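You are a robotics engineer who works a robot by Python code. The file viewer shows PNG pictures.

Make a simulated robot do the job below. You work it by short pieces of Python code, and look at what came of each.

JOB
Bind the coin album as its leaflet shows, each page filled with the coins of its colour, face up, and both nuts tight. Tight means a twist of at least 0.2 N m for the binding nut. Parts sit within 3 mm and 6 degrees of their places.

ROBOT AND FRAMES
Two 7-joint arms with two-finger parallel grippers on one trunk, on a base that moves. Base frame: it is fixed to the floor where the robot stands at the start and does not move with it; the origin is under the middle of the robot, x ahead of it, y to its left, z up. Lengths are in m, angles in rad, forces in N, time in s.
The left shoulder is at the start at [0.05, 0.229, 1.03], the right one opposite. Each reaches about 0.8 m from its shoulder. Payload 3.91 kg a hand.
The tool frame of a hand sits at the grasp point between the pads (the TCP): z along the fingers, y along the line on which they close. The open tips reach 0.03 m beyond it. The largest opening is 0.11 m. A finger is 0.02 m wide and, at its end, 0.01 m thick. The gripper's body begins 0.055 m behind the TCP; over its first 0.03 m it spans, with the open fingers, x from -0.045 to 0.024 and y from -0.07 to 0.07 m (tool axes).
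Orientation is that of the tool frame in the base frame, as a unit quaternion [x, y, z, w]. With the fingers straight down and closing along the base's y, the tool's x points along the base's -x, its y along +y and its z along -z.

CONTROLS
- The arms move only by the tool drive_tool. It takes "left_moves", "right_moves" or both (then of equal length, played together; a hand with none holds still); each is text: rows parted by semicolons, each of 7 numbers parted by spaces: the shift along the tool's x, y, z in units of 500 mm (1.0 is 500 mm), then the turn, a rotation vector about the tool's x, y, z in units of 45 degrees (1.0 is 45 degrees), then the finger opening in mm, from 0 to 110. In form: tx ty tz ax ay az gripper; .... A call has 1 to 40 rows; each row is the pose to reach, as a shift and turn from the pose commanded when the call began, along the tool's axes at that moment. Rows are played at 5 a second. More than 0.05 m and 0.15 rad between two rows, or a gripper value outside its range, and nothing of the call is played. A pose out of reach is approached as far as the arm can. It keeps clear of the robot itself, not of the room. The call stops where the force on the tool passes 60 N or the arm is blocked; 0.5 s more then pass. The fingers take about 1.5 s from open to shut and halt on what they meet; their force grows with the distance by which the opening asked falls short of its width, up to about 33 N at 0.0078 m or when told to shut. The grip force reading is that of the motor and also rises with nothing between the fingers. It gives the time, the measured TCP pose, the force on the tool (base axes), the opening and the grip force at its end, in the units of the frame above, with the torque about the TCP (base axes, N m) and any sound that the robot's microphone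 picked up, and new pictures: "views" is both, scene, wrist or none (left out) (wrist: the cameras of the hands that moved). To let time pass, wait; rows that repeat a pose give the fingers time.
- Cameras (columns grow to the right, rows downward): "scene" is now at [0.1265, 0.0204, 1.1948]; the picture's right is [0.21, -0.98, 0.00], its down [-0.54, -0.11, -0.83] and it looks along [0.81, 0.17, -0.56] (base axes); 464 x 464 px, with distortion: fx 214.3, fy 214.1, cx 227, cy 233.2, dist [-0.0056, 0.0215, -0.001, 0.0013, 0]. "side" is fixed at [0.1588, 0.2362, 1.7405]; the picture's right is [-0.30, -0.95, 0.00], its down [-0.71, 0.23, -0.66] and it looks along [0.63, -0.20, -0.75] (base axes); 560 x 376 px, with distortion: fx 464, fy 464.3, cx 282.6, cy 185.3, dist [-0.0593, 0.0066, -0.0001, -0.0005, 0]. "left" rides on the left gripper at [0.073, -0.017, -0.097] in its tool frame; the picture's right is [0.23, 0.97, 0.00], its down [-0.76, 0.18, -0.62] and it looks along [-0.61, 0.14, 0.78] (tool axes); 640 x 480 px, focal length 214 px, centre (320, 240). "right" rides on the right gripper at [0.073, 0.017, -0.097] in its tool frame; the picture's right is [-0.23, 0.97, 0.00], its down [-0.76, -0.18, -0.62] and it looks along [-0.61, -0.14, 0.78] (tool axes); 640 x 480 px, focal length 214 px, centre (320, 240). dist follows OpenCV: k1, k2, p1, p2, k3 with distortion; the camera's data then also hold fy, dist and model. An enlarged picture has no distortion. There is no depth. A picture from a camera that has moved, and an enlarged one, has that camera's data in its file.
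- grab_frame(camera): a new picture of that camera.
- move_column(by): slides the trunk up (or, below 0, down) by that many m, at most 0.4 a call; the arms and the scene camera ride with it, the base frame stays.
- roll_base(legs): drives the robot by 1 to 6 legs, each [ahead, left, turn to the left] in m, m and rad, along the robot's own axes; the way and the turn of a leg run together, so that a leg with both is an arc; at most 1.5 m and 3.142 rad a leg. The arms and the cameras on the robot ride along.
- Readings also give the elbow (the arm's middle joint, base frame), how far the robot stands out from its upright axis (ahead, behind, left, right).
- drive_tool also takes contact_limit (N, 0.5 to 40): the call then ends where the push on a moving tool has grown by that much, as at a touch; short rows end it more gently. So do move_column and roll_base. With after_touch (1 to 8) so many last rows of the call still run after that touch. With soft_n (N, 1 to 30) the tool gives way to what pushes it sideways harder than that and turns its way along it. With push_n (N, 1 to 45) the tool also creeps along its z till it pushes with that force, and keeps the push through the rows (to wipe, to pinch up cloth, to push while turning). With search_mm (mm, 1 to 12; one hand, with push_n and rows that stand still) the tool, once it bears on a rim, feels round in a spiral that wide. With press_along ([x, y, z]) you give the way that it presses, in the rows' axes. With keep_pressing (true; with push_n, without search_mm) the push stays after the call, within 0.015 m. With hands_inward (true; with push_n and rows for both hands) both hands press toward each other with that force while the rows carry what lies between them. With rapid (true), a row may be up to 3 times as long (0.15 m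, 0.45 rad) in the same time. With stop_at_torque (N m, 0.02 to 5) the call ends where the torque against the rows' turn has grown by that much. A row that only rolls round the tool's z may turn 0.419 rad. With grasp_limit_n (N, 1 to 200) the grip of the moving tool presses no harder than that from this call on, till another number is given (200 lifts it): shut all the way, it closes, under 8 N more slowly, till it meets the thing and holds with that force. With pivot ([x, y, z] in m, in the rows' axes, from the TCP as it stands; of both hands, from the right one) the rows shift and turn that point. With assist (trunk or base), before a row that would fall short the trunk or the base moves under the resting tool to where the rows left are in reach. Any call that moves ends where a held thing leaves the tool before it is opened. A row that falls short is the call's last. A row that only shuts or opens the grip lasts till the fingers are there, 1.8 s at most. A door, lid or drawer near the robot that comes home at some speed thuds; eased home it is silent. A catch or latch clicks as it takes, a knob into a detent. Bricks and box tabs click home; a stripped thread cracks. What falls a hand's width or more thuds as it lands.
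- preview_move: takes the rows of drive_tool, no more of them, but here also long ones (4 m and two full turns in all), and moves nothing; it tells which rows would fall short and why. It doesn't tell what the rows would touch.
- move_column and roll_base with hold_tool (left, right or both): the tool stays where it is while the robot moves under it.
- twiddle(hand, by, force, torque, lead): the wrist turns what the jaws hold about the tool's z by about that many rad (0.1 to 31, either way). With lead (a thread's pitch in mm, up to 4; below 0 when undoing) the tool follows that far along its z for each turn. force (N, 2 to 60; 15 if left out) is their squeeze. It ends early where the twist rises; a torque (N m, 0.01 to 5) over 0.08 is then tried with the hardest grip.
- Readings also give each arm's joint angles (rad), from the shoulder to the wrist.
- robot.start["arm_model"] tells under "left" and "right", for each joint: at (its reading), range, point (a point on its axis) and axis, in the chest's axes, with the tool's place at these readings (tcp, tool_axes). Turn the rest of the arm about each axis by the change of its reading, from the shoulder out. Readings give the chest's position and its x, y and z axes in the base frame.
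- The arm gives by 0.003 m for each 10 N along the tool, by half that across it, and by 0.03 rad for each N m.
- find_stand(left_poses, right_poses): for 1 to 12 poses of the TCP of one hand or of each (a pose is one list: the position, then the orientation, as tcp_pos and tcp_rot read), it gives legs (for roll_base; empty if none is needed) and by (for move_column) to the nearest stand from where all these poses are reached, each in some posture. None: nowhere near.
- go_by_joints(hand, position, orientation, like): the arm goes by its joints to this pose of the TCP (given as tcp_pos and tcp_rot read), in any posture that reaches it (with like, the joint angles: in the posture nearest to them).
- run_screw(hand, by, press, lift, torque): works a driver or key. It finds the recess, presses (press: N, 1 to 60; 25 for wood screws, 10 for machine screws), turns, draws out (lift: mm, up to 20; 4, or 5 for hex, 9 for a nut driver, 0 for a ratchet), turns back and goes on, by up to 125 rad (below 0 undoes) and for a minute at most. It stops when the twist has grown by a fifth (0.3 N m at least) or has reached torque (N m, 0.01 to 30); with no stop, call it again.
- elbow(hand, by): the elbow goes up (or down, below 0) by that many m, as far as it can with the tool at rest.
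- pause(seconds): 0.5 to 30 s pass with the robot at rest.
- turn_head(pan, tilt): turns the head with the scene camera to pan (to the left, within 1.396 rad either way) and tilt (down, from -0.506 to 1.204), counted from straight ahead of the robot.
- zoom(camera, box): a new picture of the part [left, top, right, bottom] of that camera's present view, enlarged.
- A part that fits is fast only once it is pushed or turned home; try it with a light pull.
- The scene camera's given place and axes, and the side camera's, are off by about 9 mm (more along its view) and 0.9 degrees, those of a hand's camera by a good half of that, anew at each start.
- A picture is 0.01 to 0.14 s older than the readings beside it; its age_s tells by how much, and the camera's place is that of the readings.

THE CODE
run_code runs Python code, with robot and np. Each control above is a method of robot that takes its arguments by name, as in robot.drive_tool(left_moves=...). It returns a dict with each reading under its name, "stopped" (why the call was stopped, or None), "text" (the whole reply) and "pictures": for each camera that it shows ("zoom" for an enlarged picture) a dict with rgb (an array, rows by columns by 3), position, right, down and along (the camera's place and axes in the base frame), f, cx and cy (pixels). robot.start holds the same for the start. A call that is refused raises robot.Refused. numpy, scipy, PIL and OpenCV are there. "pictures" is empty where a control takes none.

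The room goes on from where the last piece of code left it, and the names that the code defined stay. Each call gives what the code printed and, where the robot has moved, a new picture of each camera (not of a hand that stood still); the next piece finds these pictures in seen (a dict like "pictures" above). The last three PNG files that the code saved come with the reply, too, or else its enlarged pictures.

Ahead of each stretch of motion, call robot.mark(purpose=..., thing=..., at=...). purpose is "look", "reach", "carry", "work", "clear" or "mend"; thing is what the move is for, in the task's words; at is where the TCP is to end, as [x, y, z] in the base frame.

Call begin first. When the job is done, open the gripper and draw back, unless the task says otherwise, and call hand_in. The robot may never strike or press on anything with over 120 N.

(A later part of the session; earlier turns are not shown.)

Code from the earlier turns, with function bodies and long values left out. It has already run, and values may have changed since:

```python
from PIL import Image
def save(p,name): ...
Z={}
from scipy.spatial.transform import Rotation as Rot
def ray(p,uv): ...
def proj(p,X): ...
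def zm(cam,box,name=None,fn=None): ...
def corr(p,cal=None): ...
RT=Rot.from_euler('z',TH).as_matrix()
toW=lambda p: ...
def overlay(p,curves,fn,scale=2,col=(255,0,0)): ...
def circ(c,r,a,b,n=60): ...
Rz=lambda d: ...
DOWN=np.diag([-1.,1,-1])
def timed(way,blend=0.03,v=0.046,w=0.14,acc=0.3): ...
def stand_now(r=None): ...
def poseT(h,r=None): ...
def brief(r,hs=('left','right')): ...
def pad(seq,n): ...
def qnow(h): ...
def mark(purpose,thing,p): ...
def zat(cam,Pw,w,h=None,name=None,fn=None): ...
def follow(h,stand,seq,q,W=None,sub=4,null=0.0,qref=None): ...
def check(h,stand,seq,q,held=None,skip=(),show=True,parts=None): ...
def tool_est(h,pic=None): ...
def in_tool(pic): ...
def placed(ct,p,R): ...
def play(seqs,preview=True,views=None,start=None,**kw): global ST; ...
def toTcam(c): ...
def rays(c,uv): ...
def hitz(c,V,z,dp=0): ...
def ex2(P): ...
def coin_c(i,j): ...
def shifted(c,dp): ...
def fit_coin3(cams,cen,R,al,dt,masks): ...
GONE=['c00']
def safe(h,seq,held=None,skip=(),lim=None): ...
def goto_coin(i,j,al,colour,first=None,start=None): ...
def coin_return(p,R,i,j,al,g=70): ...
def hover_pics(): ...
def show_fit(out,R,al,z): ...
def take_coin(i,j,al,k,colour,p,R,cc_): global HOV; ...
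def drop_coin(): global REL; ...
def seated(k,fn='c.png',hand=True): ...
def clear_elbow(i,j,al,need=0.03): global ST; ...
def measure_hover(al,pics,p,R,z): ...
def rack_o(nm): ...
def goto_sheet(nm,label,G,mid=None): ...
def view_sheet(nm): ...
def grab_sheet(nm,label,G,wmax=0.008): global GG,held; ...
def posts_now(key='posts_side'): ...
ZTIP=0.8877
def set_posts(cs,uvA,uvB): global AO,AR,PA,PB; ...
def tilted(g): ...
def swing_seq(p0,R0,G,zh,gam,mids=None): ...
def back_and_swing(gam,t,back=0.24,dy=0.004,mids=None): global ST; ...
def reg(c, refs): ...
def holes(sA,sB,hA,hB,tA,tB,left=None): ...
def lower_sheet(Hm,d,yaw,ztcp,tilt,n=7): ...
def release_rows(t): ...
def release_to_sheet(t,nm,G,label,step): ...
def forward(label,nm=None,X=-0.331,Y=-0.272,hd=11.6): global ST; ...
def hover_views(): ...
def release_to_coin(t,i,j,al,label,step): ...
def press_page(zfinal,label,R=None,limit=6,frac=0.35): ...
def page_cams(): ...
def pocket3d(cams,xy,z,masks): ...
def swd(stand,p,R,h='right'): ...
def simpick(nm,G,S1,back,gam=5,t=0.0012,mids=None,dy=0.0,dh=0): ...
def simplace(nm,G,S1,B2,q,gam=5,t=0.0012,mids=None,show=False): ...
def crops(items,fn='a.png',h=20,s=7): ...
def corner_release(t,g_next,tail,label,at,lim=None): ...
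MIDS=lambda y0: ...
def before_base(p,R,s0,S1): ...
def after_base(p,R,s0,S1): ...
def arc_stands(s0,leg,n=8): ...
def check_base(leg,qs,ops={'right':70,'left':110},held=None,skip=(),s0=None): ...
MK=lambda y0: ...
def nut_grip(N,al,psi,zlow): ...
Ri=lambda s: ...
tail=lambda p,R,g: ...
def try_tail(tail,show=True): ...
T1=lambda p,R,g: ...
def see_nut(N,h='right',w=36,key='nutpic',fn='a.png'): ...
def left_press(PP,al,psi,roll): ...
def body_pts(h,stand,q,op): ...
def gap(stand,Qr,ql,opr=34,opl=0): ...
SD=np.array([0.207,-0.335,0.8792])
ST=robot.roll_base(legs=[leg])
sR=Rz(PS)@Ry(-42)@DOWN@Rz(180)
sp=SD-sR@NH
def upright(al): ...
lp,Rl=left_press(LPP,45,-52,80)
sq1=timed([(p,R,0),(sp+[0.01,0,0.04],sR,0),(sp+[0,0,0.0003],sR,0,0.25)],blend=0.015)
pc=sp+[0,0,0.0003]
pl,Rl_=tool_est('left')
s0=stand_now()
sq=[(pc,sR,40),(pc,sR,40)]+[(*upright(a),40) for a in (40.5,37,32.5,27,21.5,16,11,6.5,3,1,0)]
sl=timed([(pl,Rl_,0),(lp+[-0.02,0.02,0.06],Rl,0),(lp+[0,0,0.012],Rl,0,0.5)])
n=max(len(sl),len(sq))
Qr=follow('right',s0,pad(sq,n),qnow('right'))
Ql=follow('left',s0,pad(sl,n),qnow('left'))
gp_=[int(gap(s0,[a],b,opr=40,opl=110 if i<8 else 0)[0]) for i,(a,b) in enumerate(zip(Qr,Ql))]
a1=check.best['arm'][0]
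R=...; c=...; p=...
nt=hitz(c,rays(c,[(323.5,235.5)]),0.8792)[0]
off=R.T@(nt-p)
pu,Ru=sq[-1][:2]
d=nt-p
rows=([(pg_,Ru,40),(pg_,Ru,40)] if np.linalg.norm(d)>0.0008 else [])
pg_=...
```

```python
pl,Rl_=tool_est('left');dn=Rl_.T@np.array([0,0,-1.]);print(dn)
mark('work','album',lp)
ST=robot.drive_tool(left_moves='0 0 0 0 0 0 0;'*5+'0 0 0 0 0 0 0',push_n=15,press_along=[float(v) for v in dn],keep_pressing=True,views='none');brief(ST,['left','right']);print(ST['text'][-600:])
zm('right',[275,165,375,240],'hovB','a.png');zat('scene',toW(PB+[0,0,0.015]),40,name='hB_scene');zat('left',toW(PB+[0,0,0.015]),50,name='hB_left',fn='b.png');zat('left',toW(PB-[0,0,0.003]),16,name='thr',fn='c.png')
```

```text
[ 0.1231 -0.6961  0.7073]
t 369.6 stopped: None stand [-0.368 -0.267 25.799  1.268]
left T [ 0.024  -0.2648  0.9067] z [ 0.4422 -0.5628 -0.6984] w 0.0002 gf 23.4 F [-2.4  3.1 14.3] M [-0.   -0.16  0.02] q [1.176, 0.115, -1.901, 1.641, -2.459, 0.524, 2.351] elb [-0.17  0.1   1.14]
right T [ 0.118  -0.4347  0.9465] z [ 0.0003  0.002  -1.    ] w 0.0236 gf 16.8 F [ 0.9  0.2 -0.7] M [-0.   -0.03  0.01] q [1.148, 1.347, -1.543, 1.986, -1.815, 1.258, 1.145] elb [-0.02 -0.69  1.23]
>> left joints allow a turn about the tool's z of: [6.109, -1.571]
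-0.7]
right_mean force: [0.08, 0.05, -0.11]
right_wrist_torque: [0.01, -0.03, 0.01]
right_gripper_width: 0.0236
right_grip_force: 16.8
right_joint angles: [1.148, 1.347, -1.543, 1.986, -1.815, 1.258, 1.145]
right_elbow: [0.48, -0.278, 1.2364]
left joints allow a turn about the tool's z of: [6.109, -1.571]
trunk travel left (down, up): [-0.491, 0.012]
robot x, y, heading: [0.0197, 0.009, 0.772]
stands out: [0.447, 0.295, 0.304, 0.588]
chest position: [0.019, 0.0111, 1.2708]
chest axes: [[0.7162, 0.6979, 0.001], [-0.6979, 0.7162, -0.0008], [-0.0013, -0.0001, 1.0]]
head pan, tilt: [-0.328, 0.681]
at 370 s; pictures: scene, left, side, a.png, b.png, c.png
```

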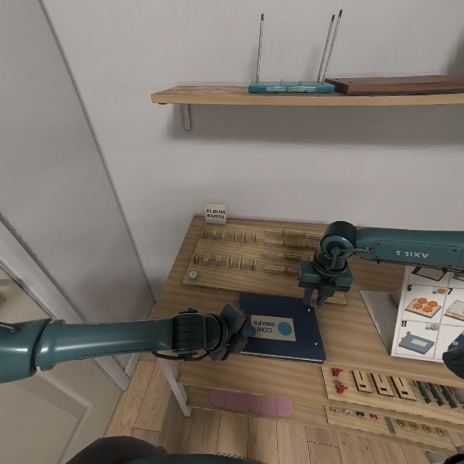

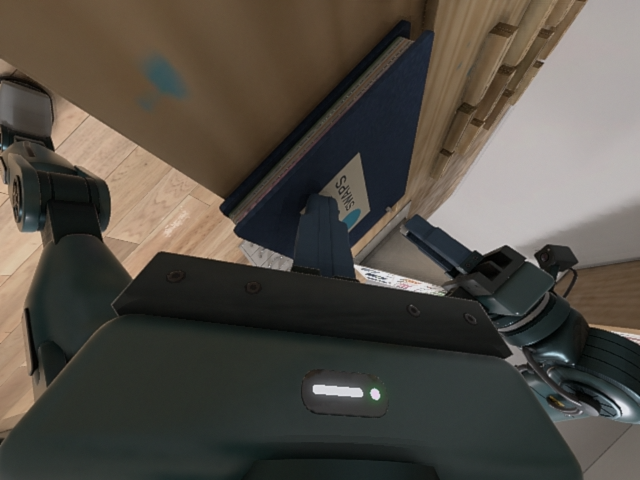

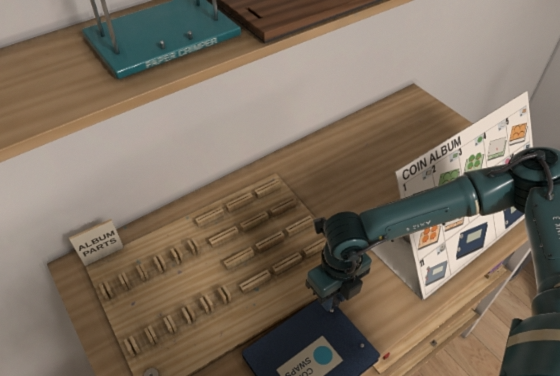

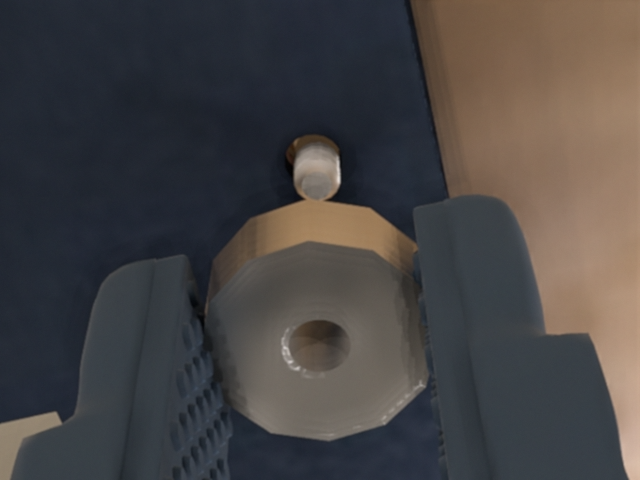

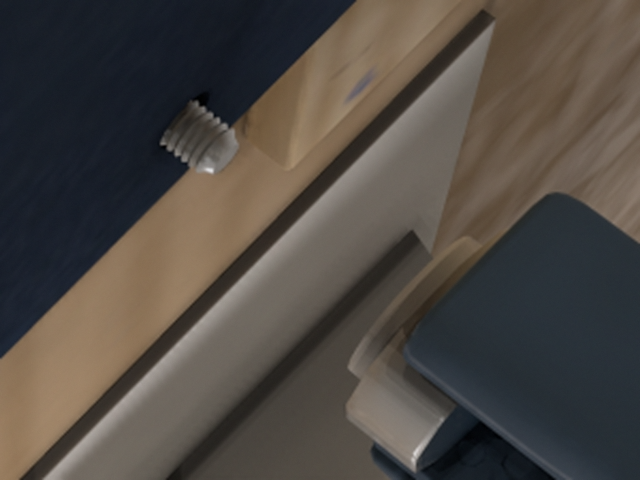

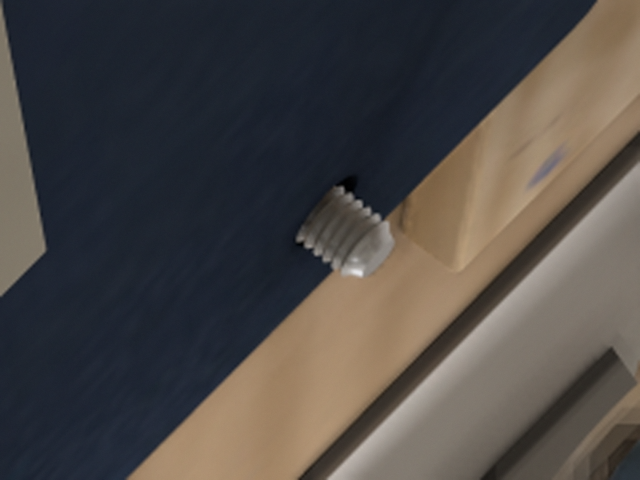

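```python
p,R=tool_est('right',Z['hovB']);cr=placed(in_tool(Z['hovB']),p,R)
crops([('hovB',(317.5,186)),('hovB',(317,346)),('hB_scene',(222,278)),('hB_scene',(260,187))],'a.png',h=30,s=5)
nt=hitz(cr,rays(cr,[(317,346)]),p[2]-0.0219)[0];print('tcp',p,'nut top',nt,'in tool',np.round(R.T@(nt-p)*1000,1))
tip=hitz(cr,rays(cr,[(317.5,186)]),ZTIP)[0];print('tip by hand cam',tip,'PB',PB)
c=toTcam(corr(Z['thr']));D=(PB-c['position'])@c['along'];print('mm per px',D/c['f']*1000)
im=Image.fromarray(Z['thr']['rgb']).crop((280,165,410,295)).resize((780,780),Image.BICUBIC);im.save('b.png')
cl=toTcam(corr(Z['hB_left']));ex,ey=np.eye(3)[:2]
overlay(cl,[circ(nt,0.0128,ex,ey),circ(nt-[0,0,0.009],0.0128,ex,ey),circ(nt-[0,0,0.0125],0.011,ex,ey),circ(tip,0.003,ex,ey),np.array([nt,nt-[0,0,0.045]])],'c.png',scale=1)
```

```text
tcp [ 0.1178 -0.4357  0.9472] nut top [ 0.1177 -0.4356  0.9253] in tool [-0.1 -0.1 21.9]
tip by hand cam [ 0.1174 -0.436   0.8877] PB [ 0.1168 -0.4353  0.8877]
mm per px 0.08642492411360247
at 370 s; pictures: a.png, b.png, c.png
```

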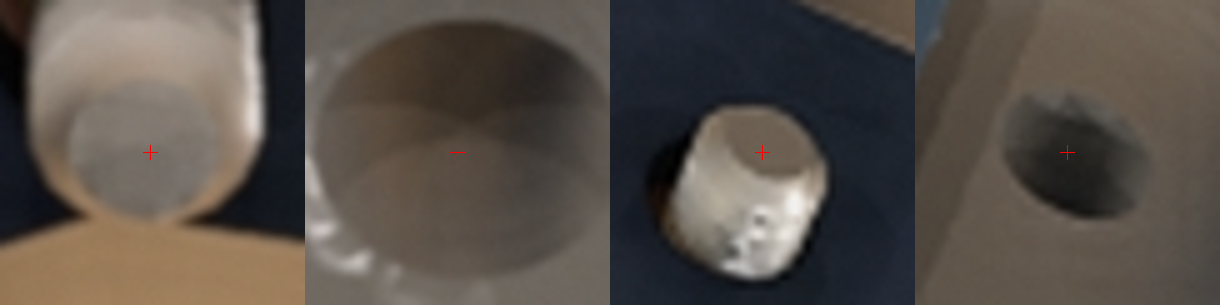

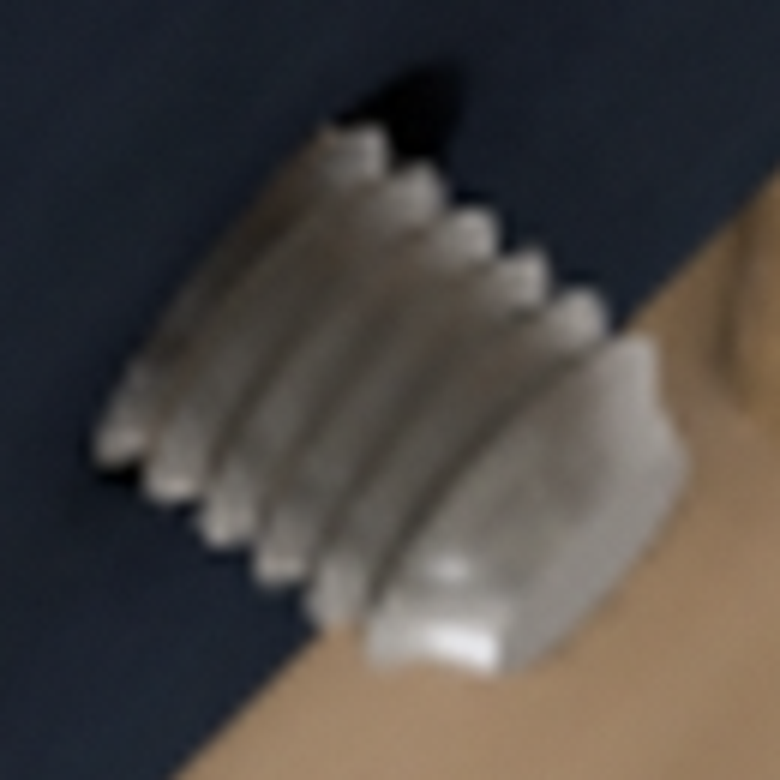

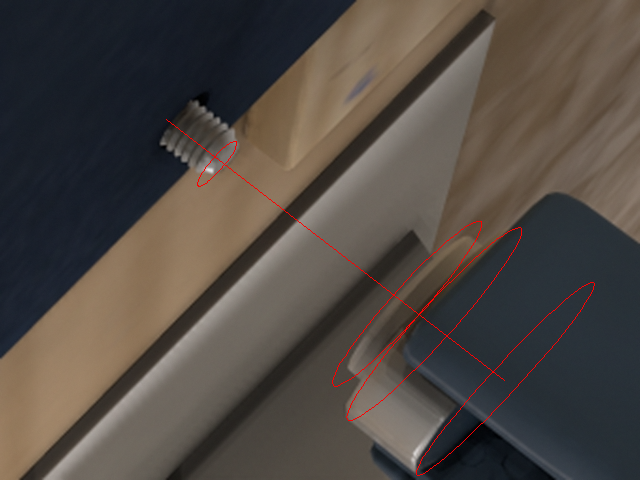

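```python
def rows_txt(rows): return ';'.join('%.6f %.6f %.6f 0 0 %.5f %.1f'%(t[0]/0.5,t[1]/0.5,t[2]/0.5,a/(np.pi/4),g) for t,a,g in rows)
d=R.T@np.array([-0.0002,-0.0005,-(p[2]-0.0344-ZTIP-0.003)]);print(d)
rows=[(d*s,-a,0) for s,a in ((0.25,0.14),(0.6,0.28),(0.88,0.42),(1,0.56))]+[(d,-a,0) for a in (0.95,1.36,1.77,2.18,2.59,2.95,3.14)]
txt=rows_txt(rows);t=robot.preview_move(right_moves=txt)['text'];print(t[:200])
if 'every row is in reach' in t:
    mark('carry','nut',np.r_[PB[:2],0.922]);ST=robot.drive_tool(right_moves=txt,views='none');brief(ST,['right','left'])
    zm('right',[275,165,375,240],'nB','a.png');zat('left',toW(PB+[0,0,0.005]),36,name='nB_left',fn='b.png');zat('scene',toW(PB+[0,0,0.005]),36,name='nB_scene',fn='c.png')
```

```text
[-0.0002  0.0005  0.0221]
every row is in reach
t 372.8 stopped: None stand [-0.369 -0.268 25.799  1.269]
right T [ 0.117  -0.4356  0.9244] z [ 0.  0. -1.] w 0.0236 gf 16.8 F [-0.8 -0.2 -0.2] M [ 0.03 -0.    0.01] q [1.201, 1.318, -1.676, 1.95, -1.841, 1.182, -1.981] elb [-0.02 -0.68  1.23]
left T [ 0.0244 -0.2651  0.9067] z [ 0.4414 -0.5613 -0.7001] w 0.0002 gf 23.3 F [-1.4  1.5 15.1] M [-0.02 -0.13  0.03] q [1.171, 0.115, -1.901, 1.634, -2.463, 0.518, 2.349] elb [-0.17  0.1   1.14]
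>> right joints allow a turn about the tool's z of: [4.887, -1.047]
at 373 s; pictures: scene, right, side, a.png, b.png, c.png
```

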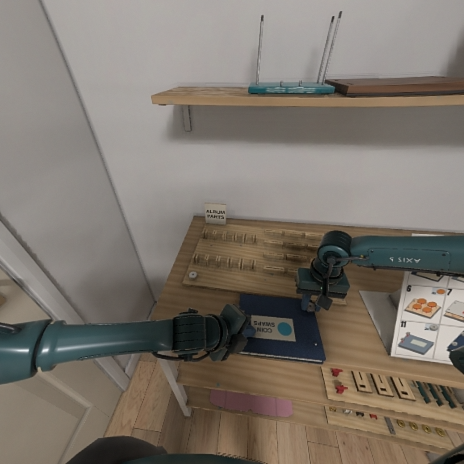

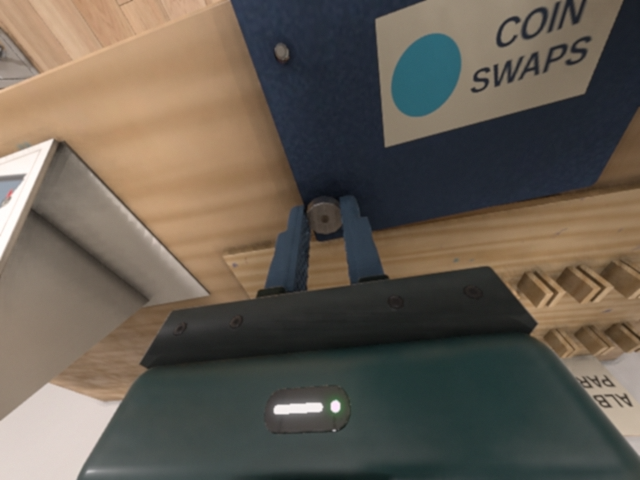

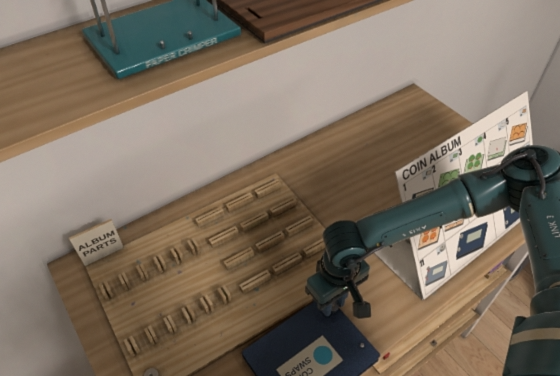

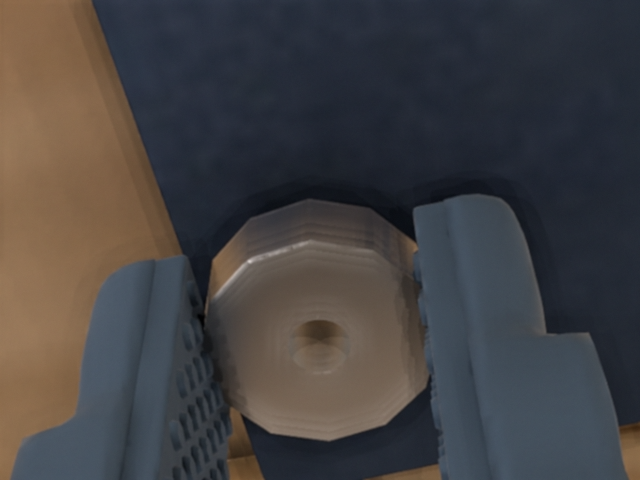

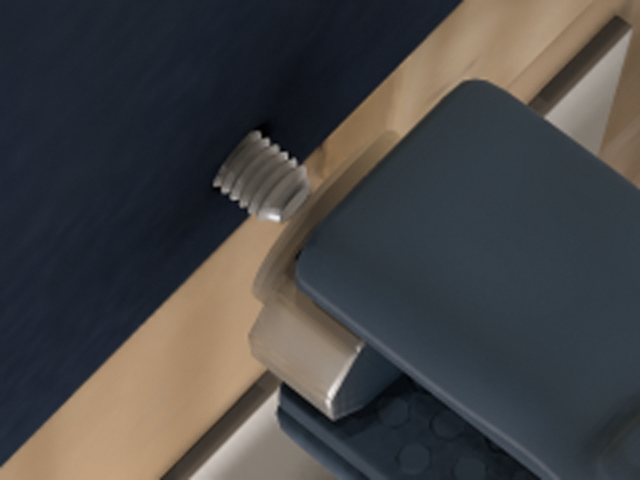

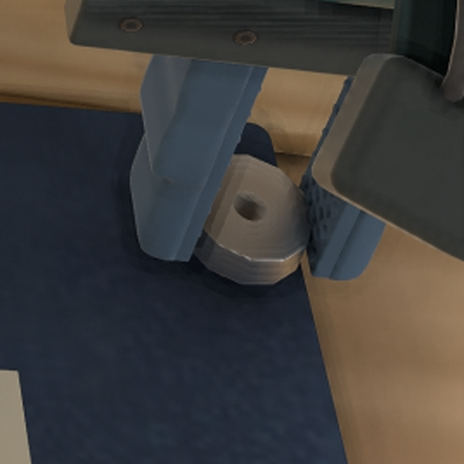

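```python
cl=toTcam(corr(Z['nB_left']));ch0=toTcam(corr(Z['hB_scene']));ch1=toTcam(corr(Z['nB_scene']))
def regshift(c,P,uv):
    o,v=ray(c,uv);q=o+v*((P-o)@v);return P-q
dl=regshift(cl,PB,(296,205));dh=regshift(ch0,PB,(223.5,275.7));print(dl,dh,ch0['position'],ch1['position'])
cl2=shifted(cl,dl);ch2=shifted(ch1,dh)
print(proj(cl2,PB),proj(shifted(ch0,dh),PB))
o,v=ray(cl2,(325,213.5));s=((PB-o)[:2]@v[:2])/(v[:2]@v[:2]);fl=o+s*v;print('flange centre by left',np.round((fl-PB)*1000,2),'view',v.round(2))
nt=hitz(ch2,rays(ch2,[(249.5,206)]),fl[2]+0.012)[0];print('nut top by head',np.round((nt-PB)*1000,2),rays(ch2,[(249.5,206)]).round(2))
overlay(cl2,[circ(PB,0.002,ex,ey),circ(PB-[0,0,0.001],0.003,ex,ey),circ(np.r_[PB[:2],fl[2]],0.0093,ex,ey),circ(np.r_[PB[:2],fl[2]+0.003],0.0128,ex,ey),circ(np.r_[PB[:2],fl[2]+0.012],0.0128,ex,ey)],'a.png',scale=2)
overlay(ch2,[circ(np.r_[PB[:2],fl[2]+0.012],0.0033,ex,ey),circ(np.r_[PB[:2],fl[2]+0.012],0.0128,ex,ey)],'b.png',scale=2)
```

```text
[-0.0013 -0.0003 -0.0006] [-0.0003  0.0004 -0.0003] [-0.2372 -0.2482  1.418 ] [-0.237  -0.2482  1.4201]
[[296. 205.]] [[223.5 275.7]]
flange centre by left [0.85 0.28 2.4 ] view [ 0.31 -0.93 -0.22]
nut top by head [ 0.91 -0.17 14.4 ] [[ 0.61 -0.32 -0.89]]
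at 373 s; pictures: a.png, b.png
```

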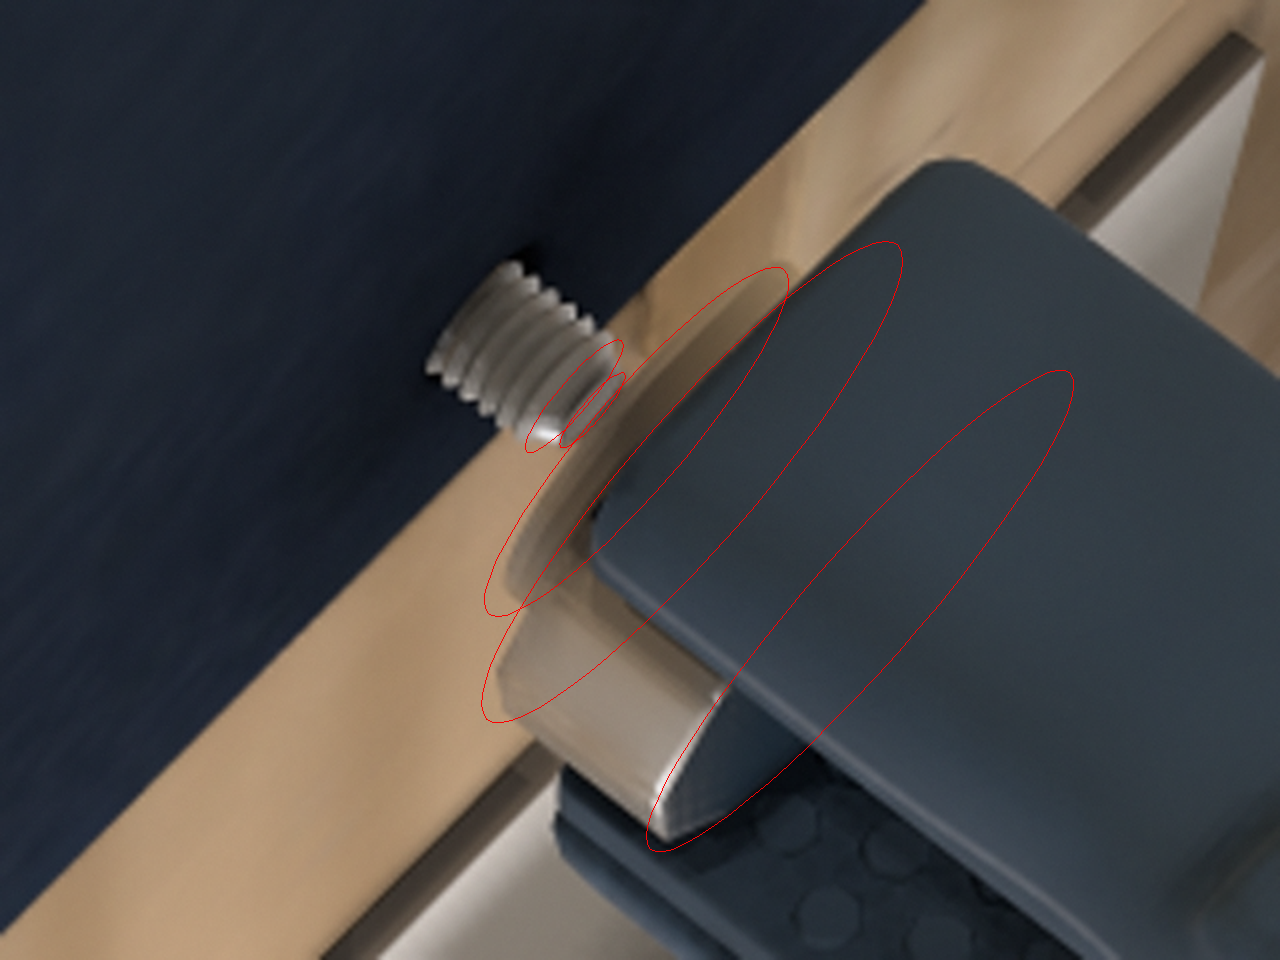

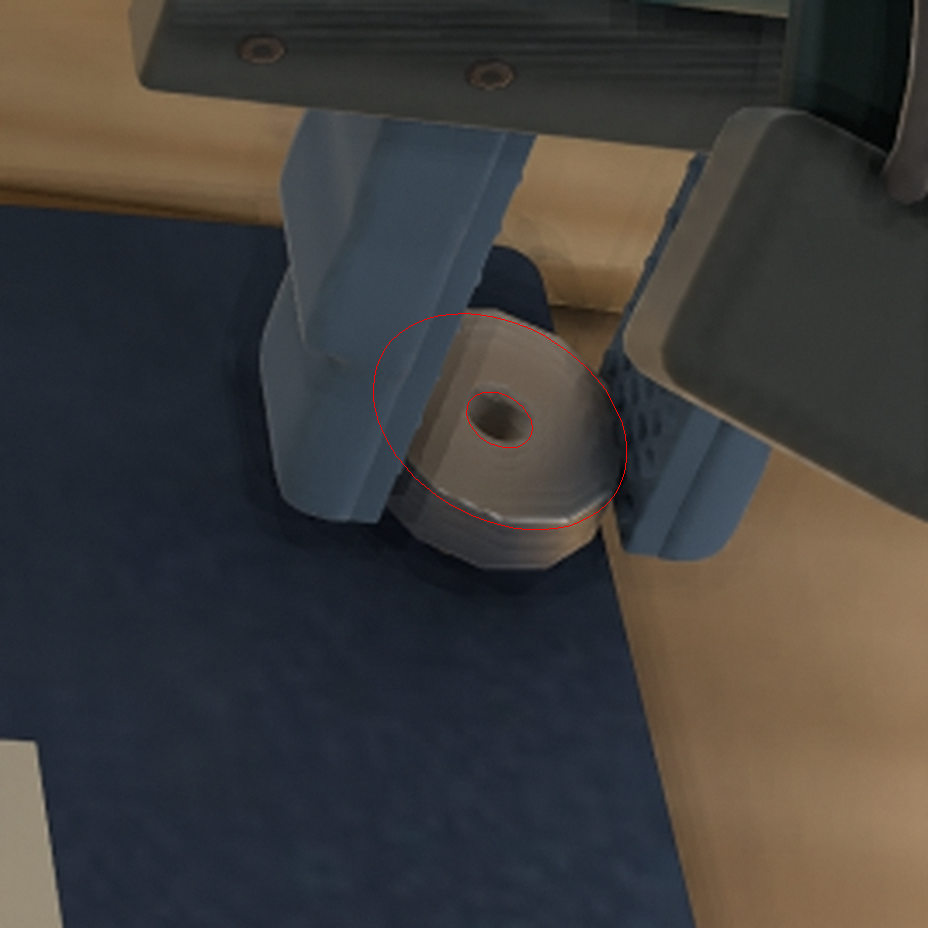

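```python
p,R=tool_est('right');d=R.T@np.array([-0.0007,0,-0.001]);z0=p[2]
rows=[(d,0,0)]*3+[(d,a,0) for a in np.r_[0.15,0.45,np.arange(0.85,4.5,0.4),4.7]]
txt=rows_txt(rows);t=robot.preview_move(right_moves=txt)['text'];print(t[:200])
if 'every row is in reach' in t:
    mark('work','nut',np.r_[PB[:2],0.92]);ST=robot.drive_tool(right_moves=txt,push_n=4,views='none');brief(ST,['right','left'])
    p,R=tool_est('right');print('sank',round((z0-p[2])*1000,1),p);print([l for l in ST['text'].split('\n') if not l.startswith(('left_','right_'))])
    zm('right',[275,165,375,240],'nB','a.png');zat('left',toW(PB+[0,0,0.005]),36,name='nB_left',fn='b.png');zat('scene',toW(PB+[0,0,0.005]),36,name='nB_scene',fn='c.png')
```

```text
every row is in reach
t 376.8 stopped: None stand [-0.369 -0.268 25.799  1.269]
right T [ 0.1172 -0.437   0.918 ] z [ 0.0039 -0.0021 -1.    ] w 0.0233 gf 17.8 F [ 0.4 -3.4  3.9] M [0.   0.06 0.05] q [0.873, 1.304, -1.318, 1.939, -1.902, 1.248, 2.7] elb [-0.02 -0.68  1.21]
left T [ 0.0249 -0.2663  0.9086] z [ 0.443  -0.5607 -0.6995] w 0.0002 gf 23.6 F [-1.8  2.1 13.9] M [-0.03 -0.18  0.02] q [1.171, 0.113, -1.901, 1.634, -2.464, 0.518, 2.349] elb [-0.17  0.1   1.14]
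>> right joints allow a turn about the tool's z of: [0.349, -5.585]
sank 6.1 [ 0.1171 -0.437   0.9182]
['t: 376.8', "right joints allow a turn about the tool's z of: [0.349, -5.585]", 'trunk travel left (down, up): [-0.491, 0.012]', 'robot x, y, heading: [0.0197, 0.009, 0.772]', 'stands out: [0.427, 0.295, 0.303, 0.587]', 'chest position: [0.0185, 0.0098, 1.2718]', 'chest axes: [[0.7162, 0.6979, 0.0011], [-0.6979, 0.7162, -0.0006], [-0.0012, -0.0004, 1.0]]', 'head pan, tilt: [-0.328, 0.681]']
at 377 s; pictures: scene, right, side, a.png, b.png, c.png
```

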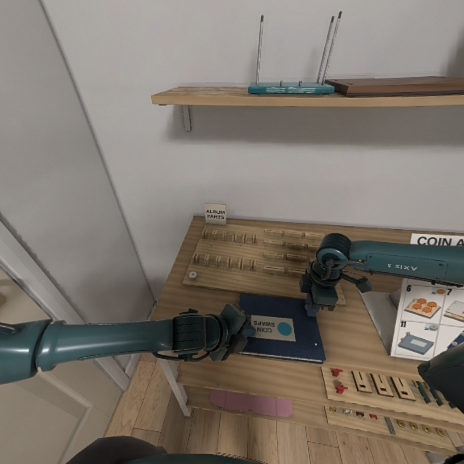

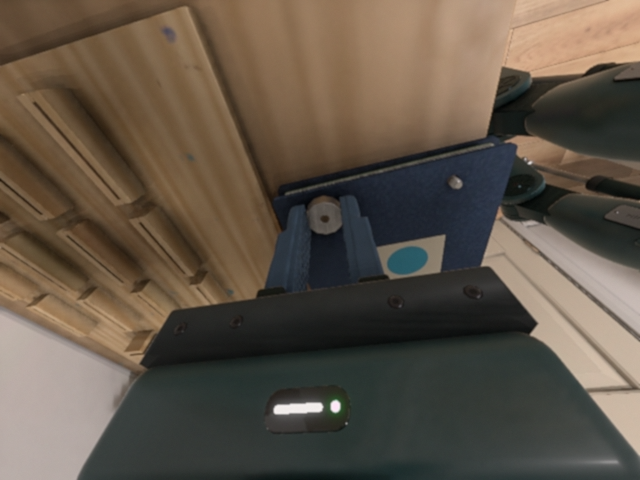

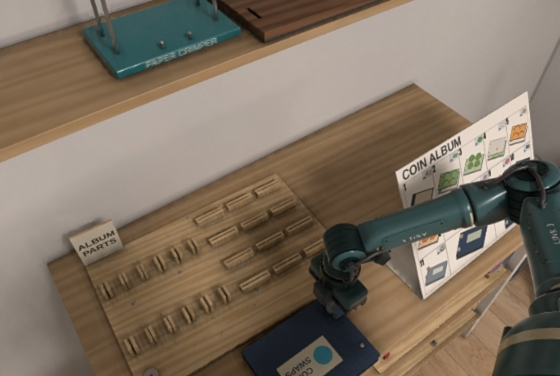

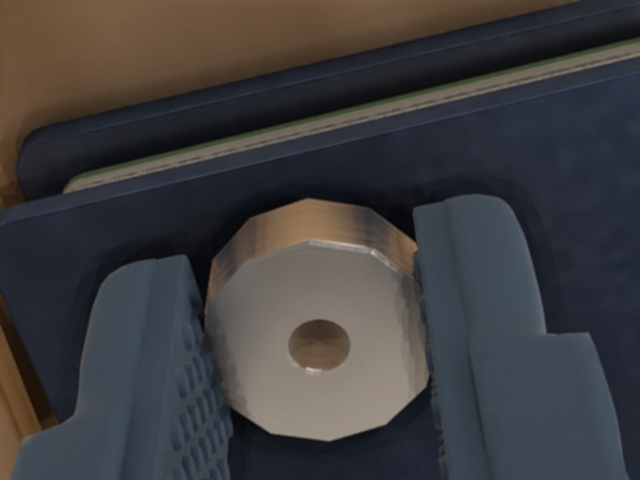

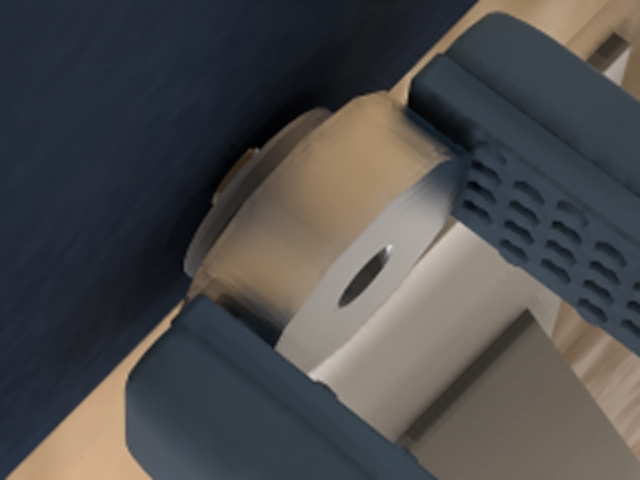

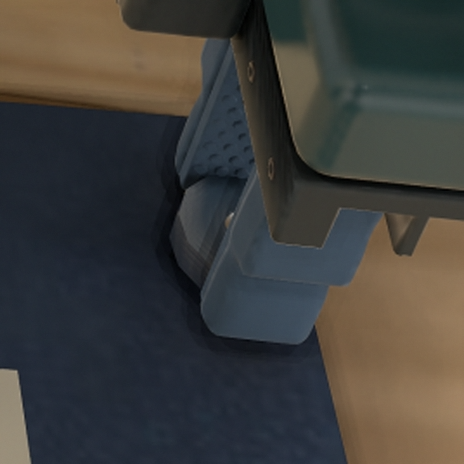

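```python
def nut_z(P,uv,key='nB_left',ref=(296,205)):
    c=shifted(toTcam(corr(Z[key])),dl);o,v=ray(c,uv);s=((P-o)[:2]@v[:2])/(v[:2]@v[:2]);return np.round((o+s*v-P)*1000,2)
print('nut top over tip',nut_z(PB,(365,277)))
mark('work','nut',np.r_[PB[:2],0.915])
ST=robot.twiddle(hand='right',by=28,force=15,torque=0.32,lead=1.0);brief(ST,['right','left']);print([l for l in ST['text'].split('\n') if not l.startswith(('left_','right_'))])
zm('right',[275,165,375,240],'nB','a.png');zat('left',toW(PB+[0,0,0.005]),36,name='nB_left',fn='b.png');zat('scene',toW(PB+[0,0,0.005]),36,name='nB_scene',fn='c.png')
```

```text
nut top over tip [-0.48 -0.16  8.41]
Traceback (most recent call last):
  File "code176", line 5, in <module>
    ST=robot.twiddle(hand='right',by=28,force=15,torque=0.32,lead=1.0);brief(ST,['right','left']);print([l for l in ST['text'].split('\n') if not l.startswith(('left_','right_'))])
Refused: the controller broke the call off; the robot may have moved
at 424 s; pictures: scene, right, side
```

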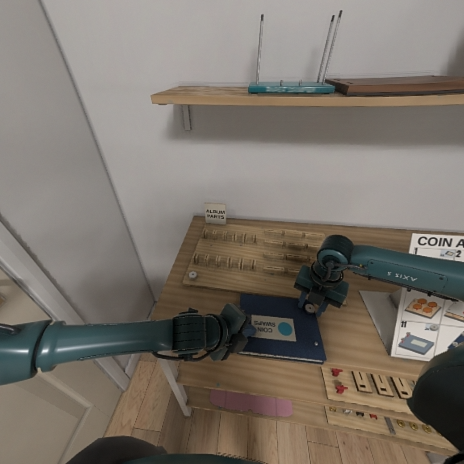

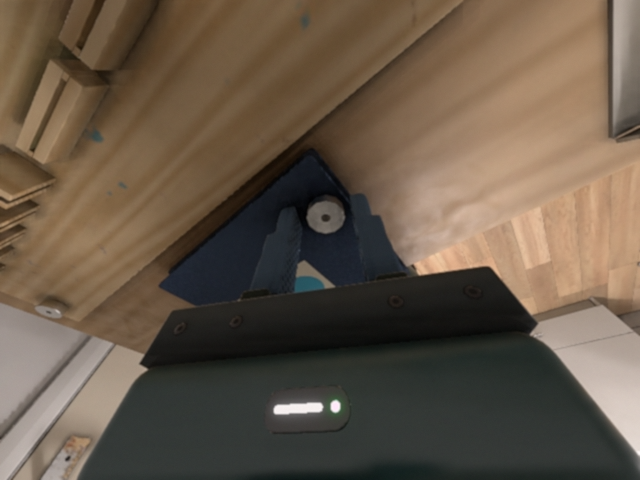

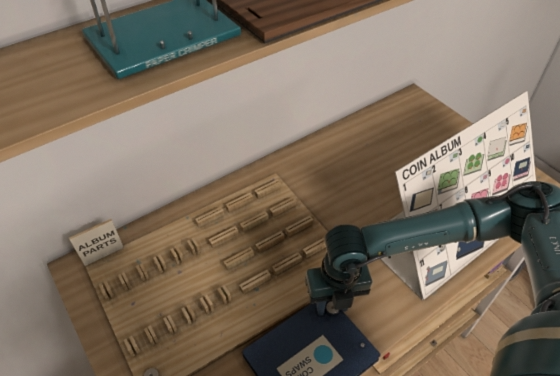

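```python
ST=robot.pause(seconds=0.5);print(ST['text']);brief(ST,['right','left'])
zm('right',[275,165,375,240],'nB','a.png');zat('left',toW(PB+[0,0,0.005]),36,name='nB_left',fn='b.png');zat('scene',toW(PB+[0,0,0.005]),36,name='nB_scene',fn='c.png')
```

```text
t: 424.7
left_tcp_pos: [0.3932, 0.1369, 0.9111]
left_tcp_rot: [0.772, 0.502, 0.156, 0.358]
left_wrist_force: [-0.1, 0.9, 1.5]
left_mean force: [0.28, -0.02, 1.9]
left_wrist_torque: [0.02, -0.06, 0.0]
left_gripper_width: 0.0002
left_grip_force: 23.5
left_joint angles: [1.168, 0.115, -1.895, 1.634, -2.464, 0.518, 2.344]
left_elbow: [0.0865, 0.4193, 1.1454]
right_tcp_pos: [0.5336, 0.004, 0.9188]
right_tcp_rot: [0.998, -0.062, 0.008, -0.006]
right_wrist_force: [-0.9, -0.1, 0.0]
right_mean force: [0.02, 0.39, 0.01]
right_wrist_torque: [0.02, -0.03, -0.01]
right_gripper_width: 0.0378
right_grip_force: 0.0
right_joint angles: [0.457, 1.25, -0.836, 1.951, -1.991, 1.349, 1.524]
right_elbow: [0.461, -0.2812, 1.1789]
trunk travel left (down, up): [-0.493, 0.01]
robot x, y, heading: [0.0198, 0.009, 0.772]
stands out: [0.428, 0.295, 0.303, 0.587]
chest position: [0.0202, 0.0109, 1.2732]
chest axes: [[0.7162, 0.6979, 0.0001], [-0.6979, 0.7162, -0.0001], [-0.0001, 0.0, 1.0]]
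head pan, tilt: [-0.328, 0.681]
t 424.7 stopped: None stand [-0.367 -0.267 25.799  1.271]
right T [ 0.1174 -0.4365  0.9163] z [ 0.0193  0.0051 -0.9998] w 0.0378 gf 0.0 F [-0.9  0.2  0. ] M [ 0.01 -0.03 -0.01] q [0.457, 1.25, -0.836, 1.951, -1.991, 1.349, 1.524] elb [-0.04 -0.68  1.18]
left T [ 0.0263 -0.266   0.9086] z [ 0.4438 -0.5655 -0.6951] w 0.0002 gf 23.5 F [0.2 0.9 1.5] M [-0.   -0.06  0.  ] q [1.168, 0.115, -1.895, 1.634, -2.464, 0.518, 2.344] elb [-0.18  0.1   1.14]
at 425 s; pictures: scene, side, a.png, b.png, c.png
```

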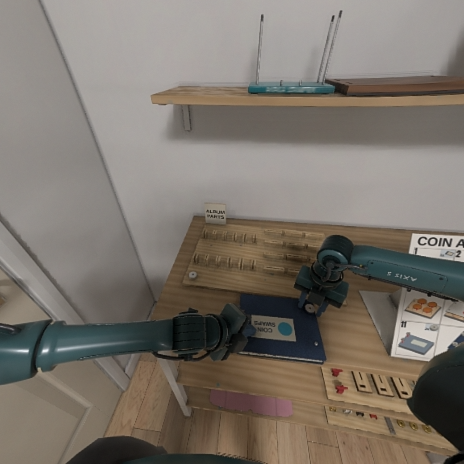

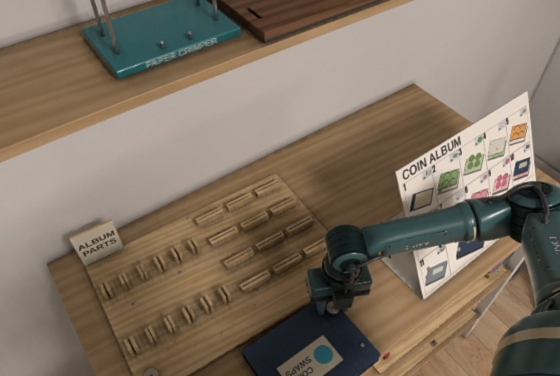

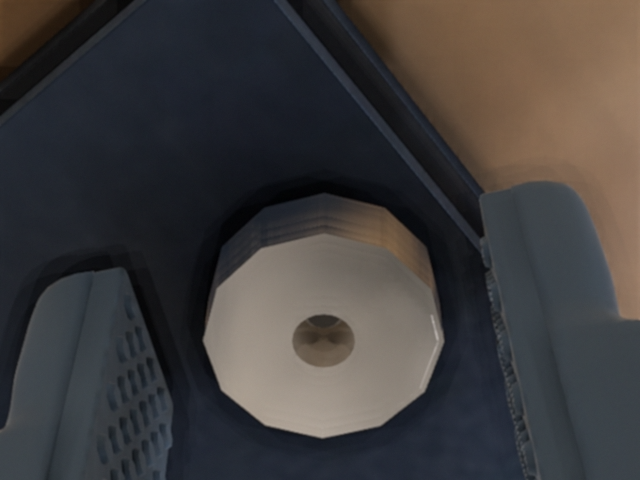

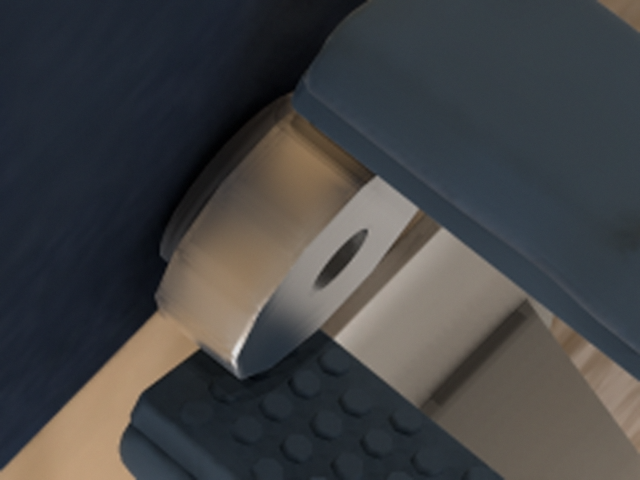

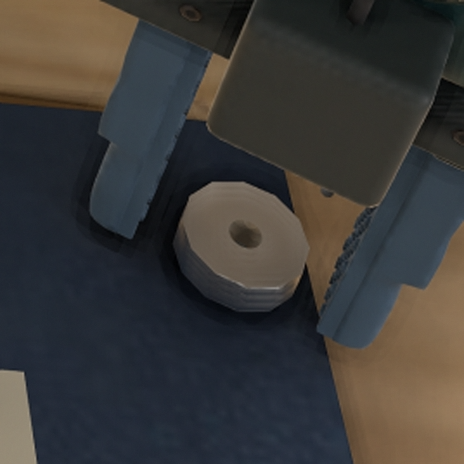

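```python
def hold_album(n=18):
    global ST
    pl,Rl_=tool_est('left');dn=Rl_.T@np.array([0,0,-1.]);mark('work','album',pl)
    ST=robot.drive_tool(left_moves='0 0 0 0 0 0 0;'*3+'0 0 0 0 0 0 0',push_n=n,press_along=[float(v) for v in dn],keep_pressing=True,views='none');brief(ST,['left'])
print('nut top over tip',nut_z(PB,(341,259)))
hold_album(18)
pic=zm('right',[275,165,375,240],'nB');p,R=tool_est('right',pic);cr=placed(in_tool(pic),p,R)
VV=[(203,341),(216,290),(263,248),(324,234),(384,249),(429,290),(444,343),(425,391),(379,427),(323,437),(266,426),(221,390)]
save(pic,'a.png');print(p,R.round(3))
for zt in (0.8935,):
    V=hitz(cr,rays(cr,VV),zt);c_=V.mean(0);print(np.round(np.linalg.norm(V-c_,axis=1)*2000,1),c_,'in tool',np.round(R.T@(c_-p)*1000,1));Vt=(V-c_)@R;print(np.round(np.degrees(np.arctan2(Vt[:,1],Vt[:,0]))%30,0))
```

```text
nut top over tip [-0.96 -0.31  6.31]
t 425.6 stopped: None stand [-0.369 -0.268 25.799  1.27 ]
left T [ 0.0255 -0.2645  0.9071] z [ 0.4545 -0.5706 -0.6839] w 0.0002 gf 24.5 F [-2.4  3.3 18. ] M [-0.04 -0.18  0.08] q [1.15, 0.122, -1.887, 1.63, -2.487, 0.51, 2.34] elb [-0.18  0.1   1.14]
>> left joints allow a turn about the tool's z of: [6.109, -1.745]
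[ 0.1161 -0.4366  0.916 ] [[ 0.902 -0.431  0.021]
 [-0.431 -0.902  0.005]
 [ 0.017 -0.013 -1.   ]]
[25.9 25.8 25.8 25.8 25.6 25.5 26.  25.9 26.  25.5 25.8 25.8] [ 0.1163 -0.437   0.8935] in tool [-0.1  0.5 22.5]
[13. 12. 14. 13. 12. 13. 13. 12. 13. 12. 12. 13.]
at 426 s; pictures: scene, side, a.png
```

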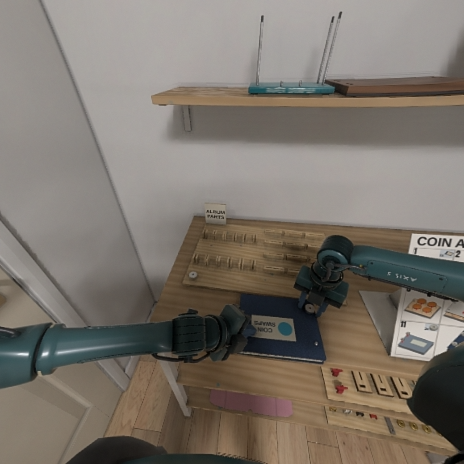

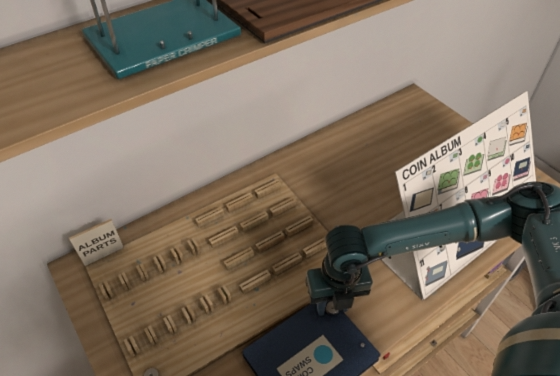

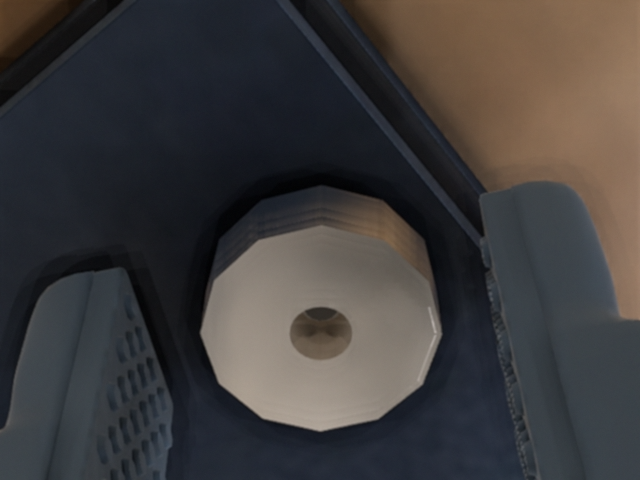

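```python
V=hitz(cr,rays(cr,[(u-2.5,v-7.5) for u,v in VV]),0.8935);c_=V.mean(0);print(c_,'in tool',np.round(R.T@(c_-p)*1000,1))
yw=np.degrees(np.arctan2(R[1,0],R[0,0]));Rn=Rz(yw+2)@DOWN@Rz(180);pn=np.r_[c_[:2],0.9155]
print(np.round((pn-p)*1000,1),np.degrees(Rot.from_matrix(Rn@R.T).as_rotvec()).round(2))
mark('work','nut',pn)
r=play({'right':[(pn,Rn,37.8),(pn,Rn,37.8),(pn,Rn,0)]},start={'right':(p,R)},views='none',grasp_limit_n=200);brief(ST,['right','left'])
def tq(): 
    p_,R_=poseT('right');return -float(np.array(ST['right_wrist_torque'])@(RT@R_[:,2]))
print('twist',tq())
if 0.021<ST['right_gripper_width']<0.027 and not ST['stopped']:
    q0=ST['right_joint angles'][6]
    ST=robot.drive_tool(right_moves=rows_txt([((0,0,0),0.008*(i+1),0) for i in range(20)]),stop_at_torque=0.26,views='none');brief(ST,['right','left']);print('turned',ST['right_joint angles'][6]-q0,'twist',tq())
    print([l for l in ST['text'].split('\n') if not l.startswith(('left_','right_'))][:4])
    zm('right',[275,165,375,240],'nB','a.png')
```

```text
[ 0.1172 -0.4373  0.8935] in tool [ 0.9  0.5 22.6]
[ 1.1 -0.7 -0.5] [-0.28  1.22  1.99]
t 426.8 stopped: None stand [-0.369 -0.268 25.799  1.27 ]
right T [ 0.1172 -0.4362  0.9149] z [ 0.0026  0.0011 -1.    ] w 0.0248 gf 33.4 F [-0.7 -1.  -0.7] M [-0.01 -0.02 -0.01] q [0.468, 1.241, -0.838, 1.932, -1.974, 1.365, 1.473] elb [-0.04 -0.68  1.17]
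left T [ 0.0257 -0.2646  0.9071] z [ 0.4529 -0.5713 -0.6845] w 0.0002 gf 23.4 F [-2.2  3.8 16.5] M [-0.01 -0.24  0.03] q [1.15, 0.122, -1.887, 1.63, -2.487, 0.51, 2.339] elb [-0.18  0.1   1.14]
>> right joints allow a turn about the tool's z of: [1.571, -4.538]
twist -0.00996184454049968
t 431.1 stopped: None stand [-0.369 -0.268 25.799  1.27 ]
right T [ 0.1174 -0.4363  0.9149] z [ 0.  0. -1.] w 0.0248 gf 32.9 F [ 2.2 -1.4  0.4] M [ 0.08 -0.13 -0.02] q [0.457, 1.237, -0.824, 1.932, -1.977, 1.374, 1.634] elb [-0.04 -0.68  1.17]
left T [ 0.0259 -0.2647  0.9069] z [ 0.4574 -0.57   -0.6825] w 0.0002 gf 23.3 F [-0.7  3.6 19.1] M [-0.01 -0.26  0.05] q [1.147, 0.124, -1.883, 1.63, -2.494, 0.51, 2.339] elb [-0.18  0.1   1.14]
>> right joints allow a turn about the tool's z of: [1.396, -4.538]
turned 0.1609999999999998 twist -0.019999999999999997
['t: 431.1', "right joints allow a turn about the tool's z of: [1.396, -4.538]", 'trunk travel left (down, up): [-0.493, 0.01]', 'robot x, y, heading: [0.0198, 0.009, 0.772]']
at 431 s; pictures: scene, right, side, a.png
```

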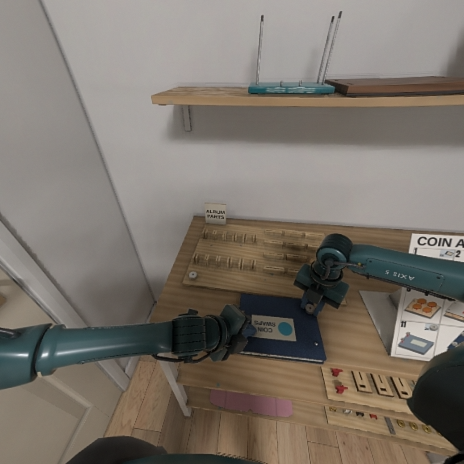

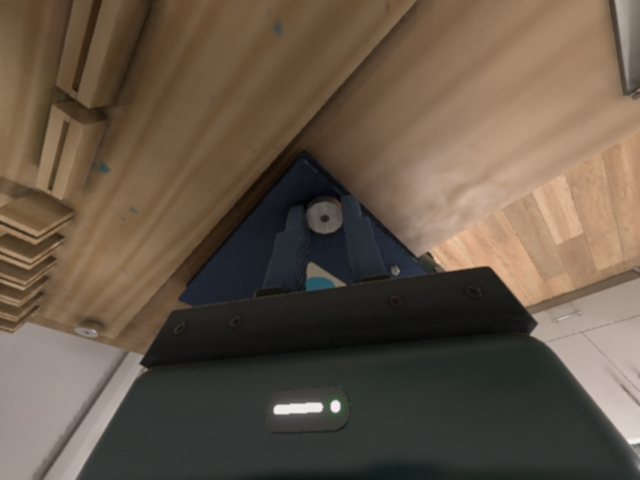

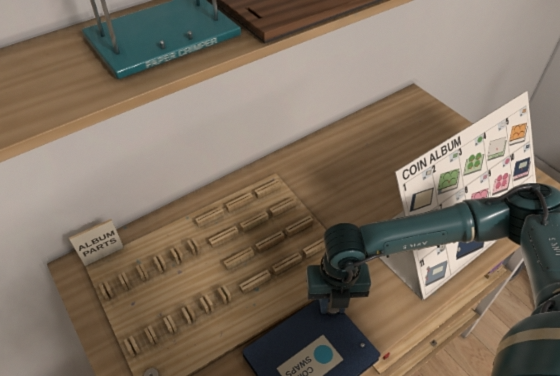

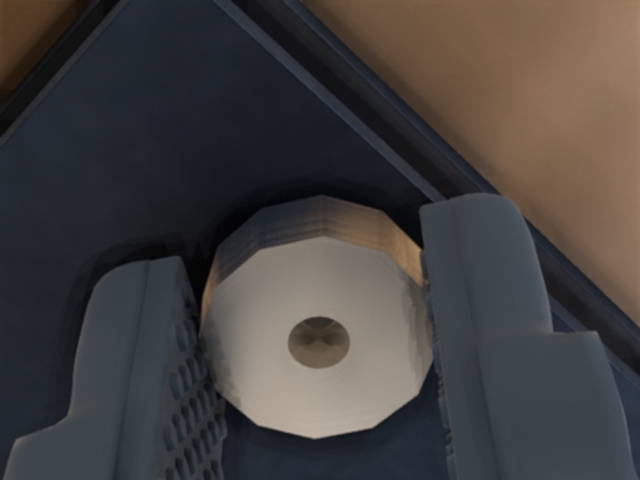

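```python
def turn(by,step,limit,grip,lead=0.001):
    global ST
    n=int(np.ceil(by/step));A=np.linspace(0,by,n+1)[1:];p0,R0_=poseT('right')
    ST=robot.drive_tool(right_moves=rows_txt([((0,0,lead*a/(2*np.pi)),a,0) for a in A]),stop_at_torque=limit,grasp_limit_n=grip,views='none')
    p1,R1_=poseT('right');da=Rot.from_matrix(R0_.T@R1_).as_rotvec()[2];brief(ST,['right']);print('turned',round(da,3),'twist',round(tq(),3),'left F',ST['left_wrist_force'])
    return ST
r=turn(1.3,0.1,0.2,13)
zm('right',[275,165,375,240],'nB','a.png');zat('left',toW(PB+[0,0,0.005]),36,name='nB_left',fn='b.png')
```

```text
t 434.0 stopped: None stand [-0.369 -0.268 25.799  1.27 ]
right T [ 0.1169 -0.4366  0.9147] z [-0.0027  0.0053 -1.    ] w 0.025 gf 13.9 F [-1.2 -2.3  1.1] M [-0.05 -0.03  0.03] q [0.358, 1.204, -0.698, 1.932, -2.002, 1.412, 2.908] elb [-0.05 -0.69  1.16]
>> right joints allow a turn about the tool's z of: [0.524, -5.934]
turned 1.301 twist 0.03 left F [-0.4, 2.9, 18.0]
at 434 s; pictures: scene, right, side, a.png, b.png
```

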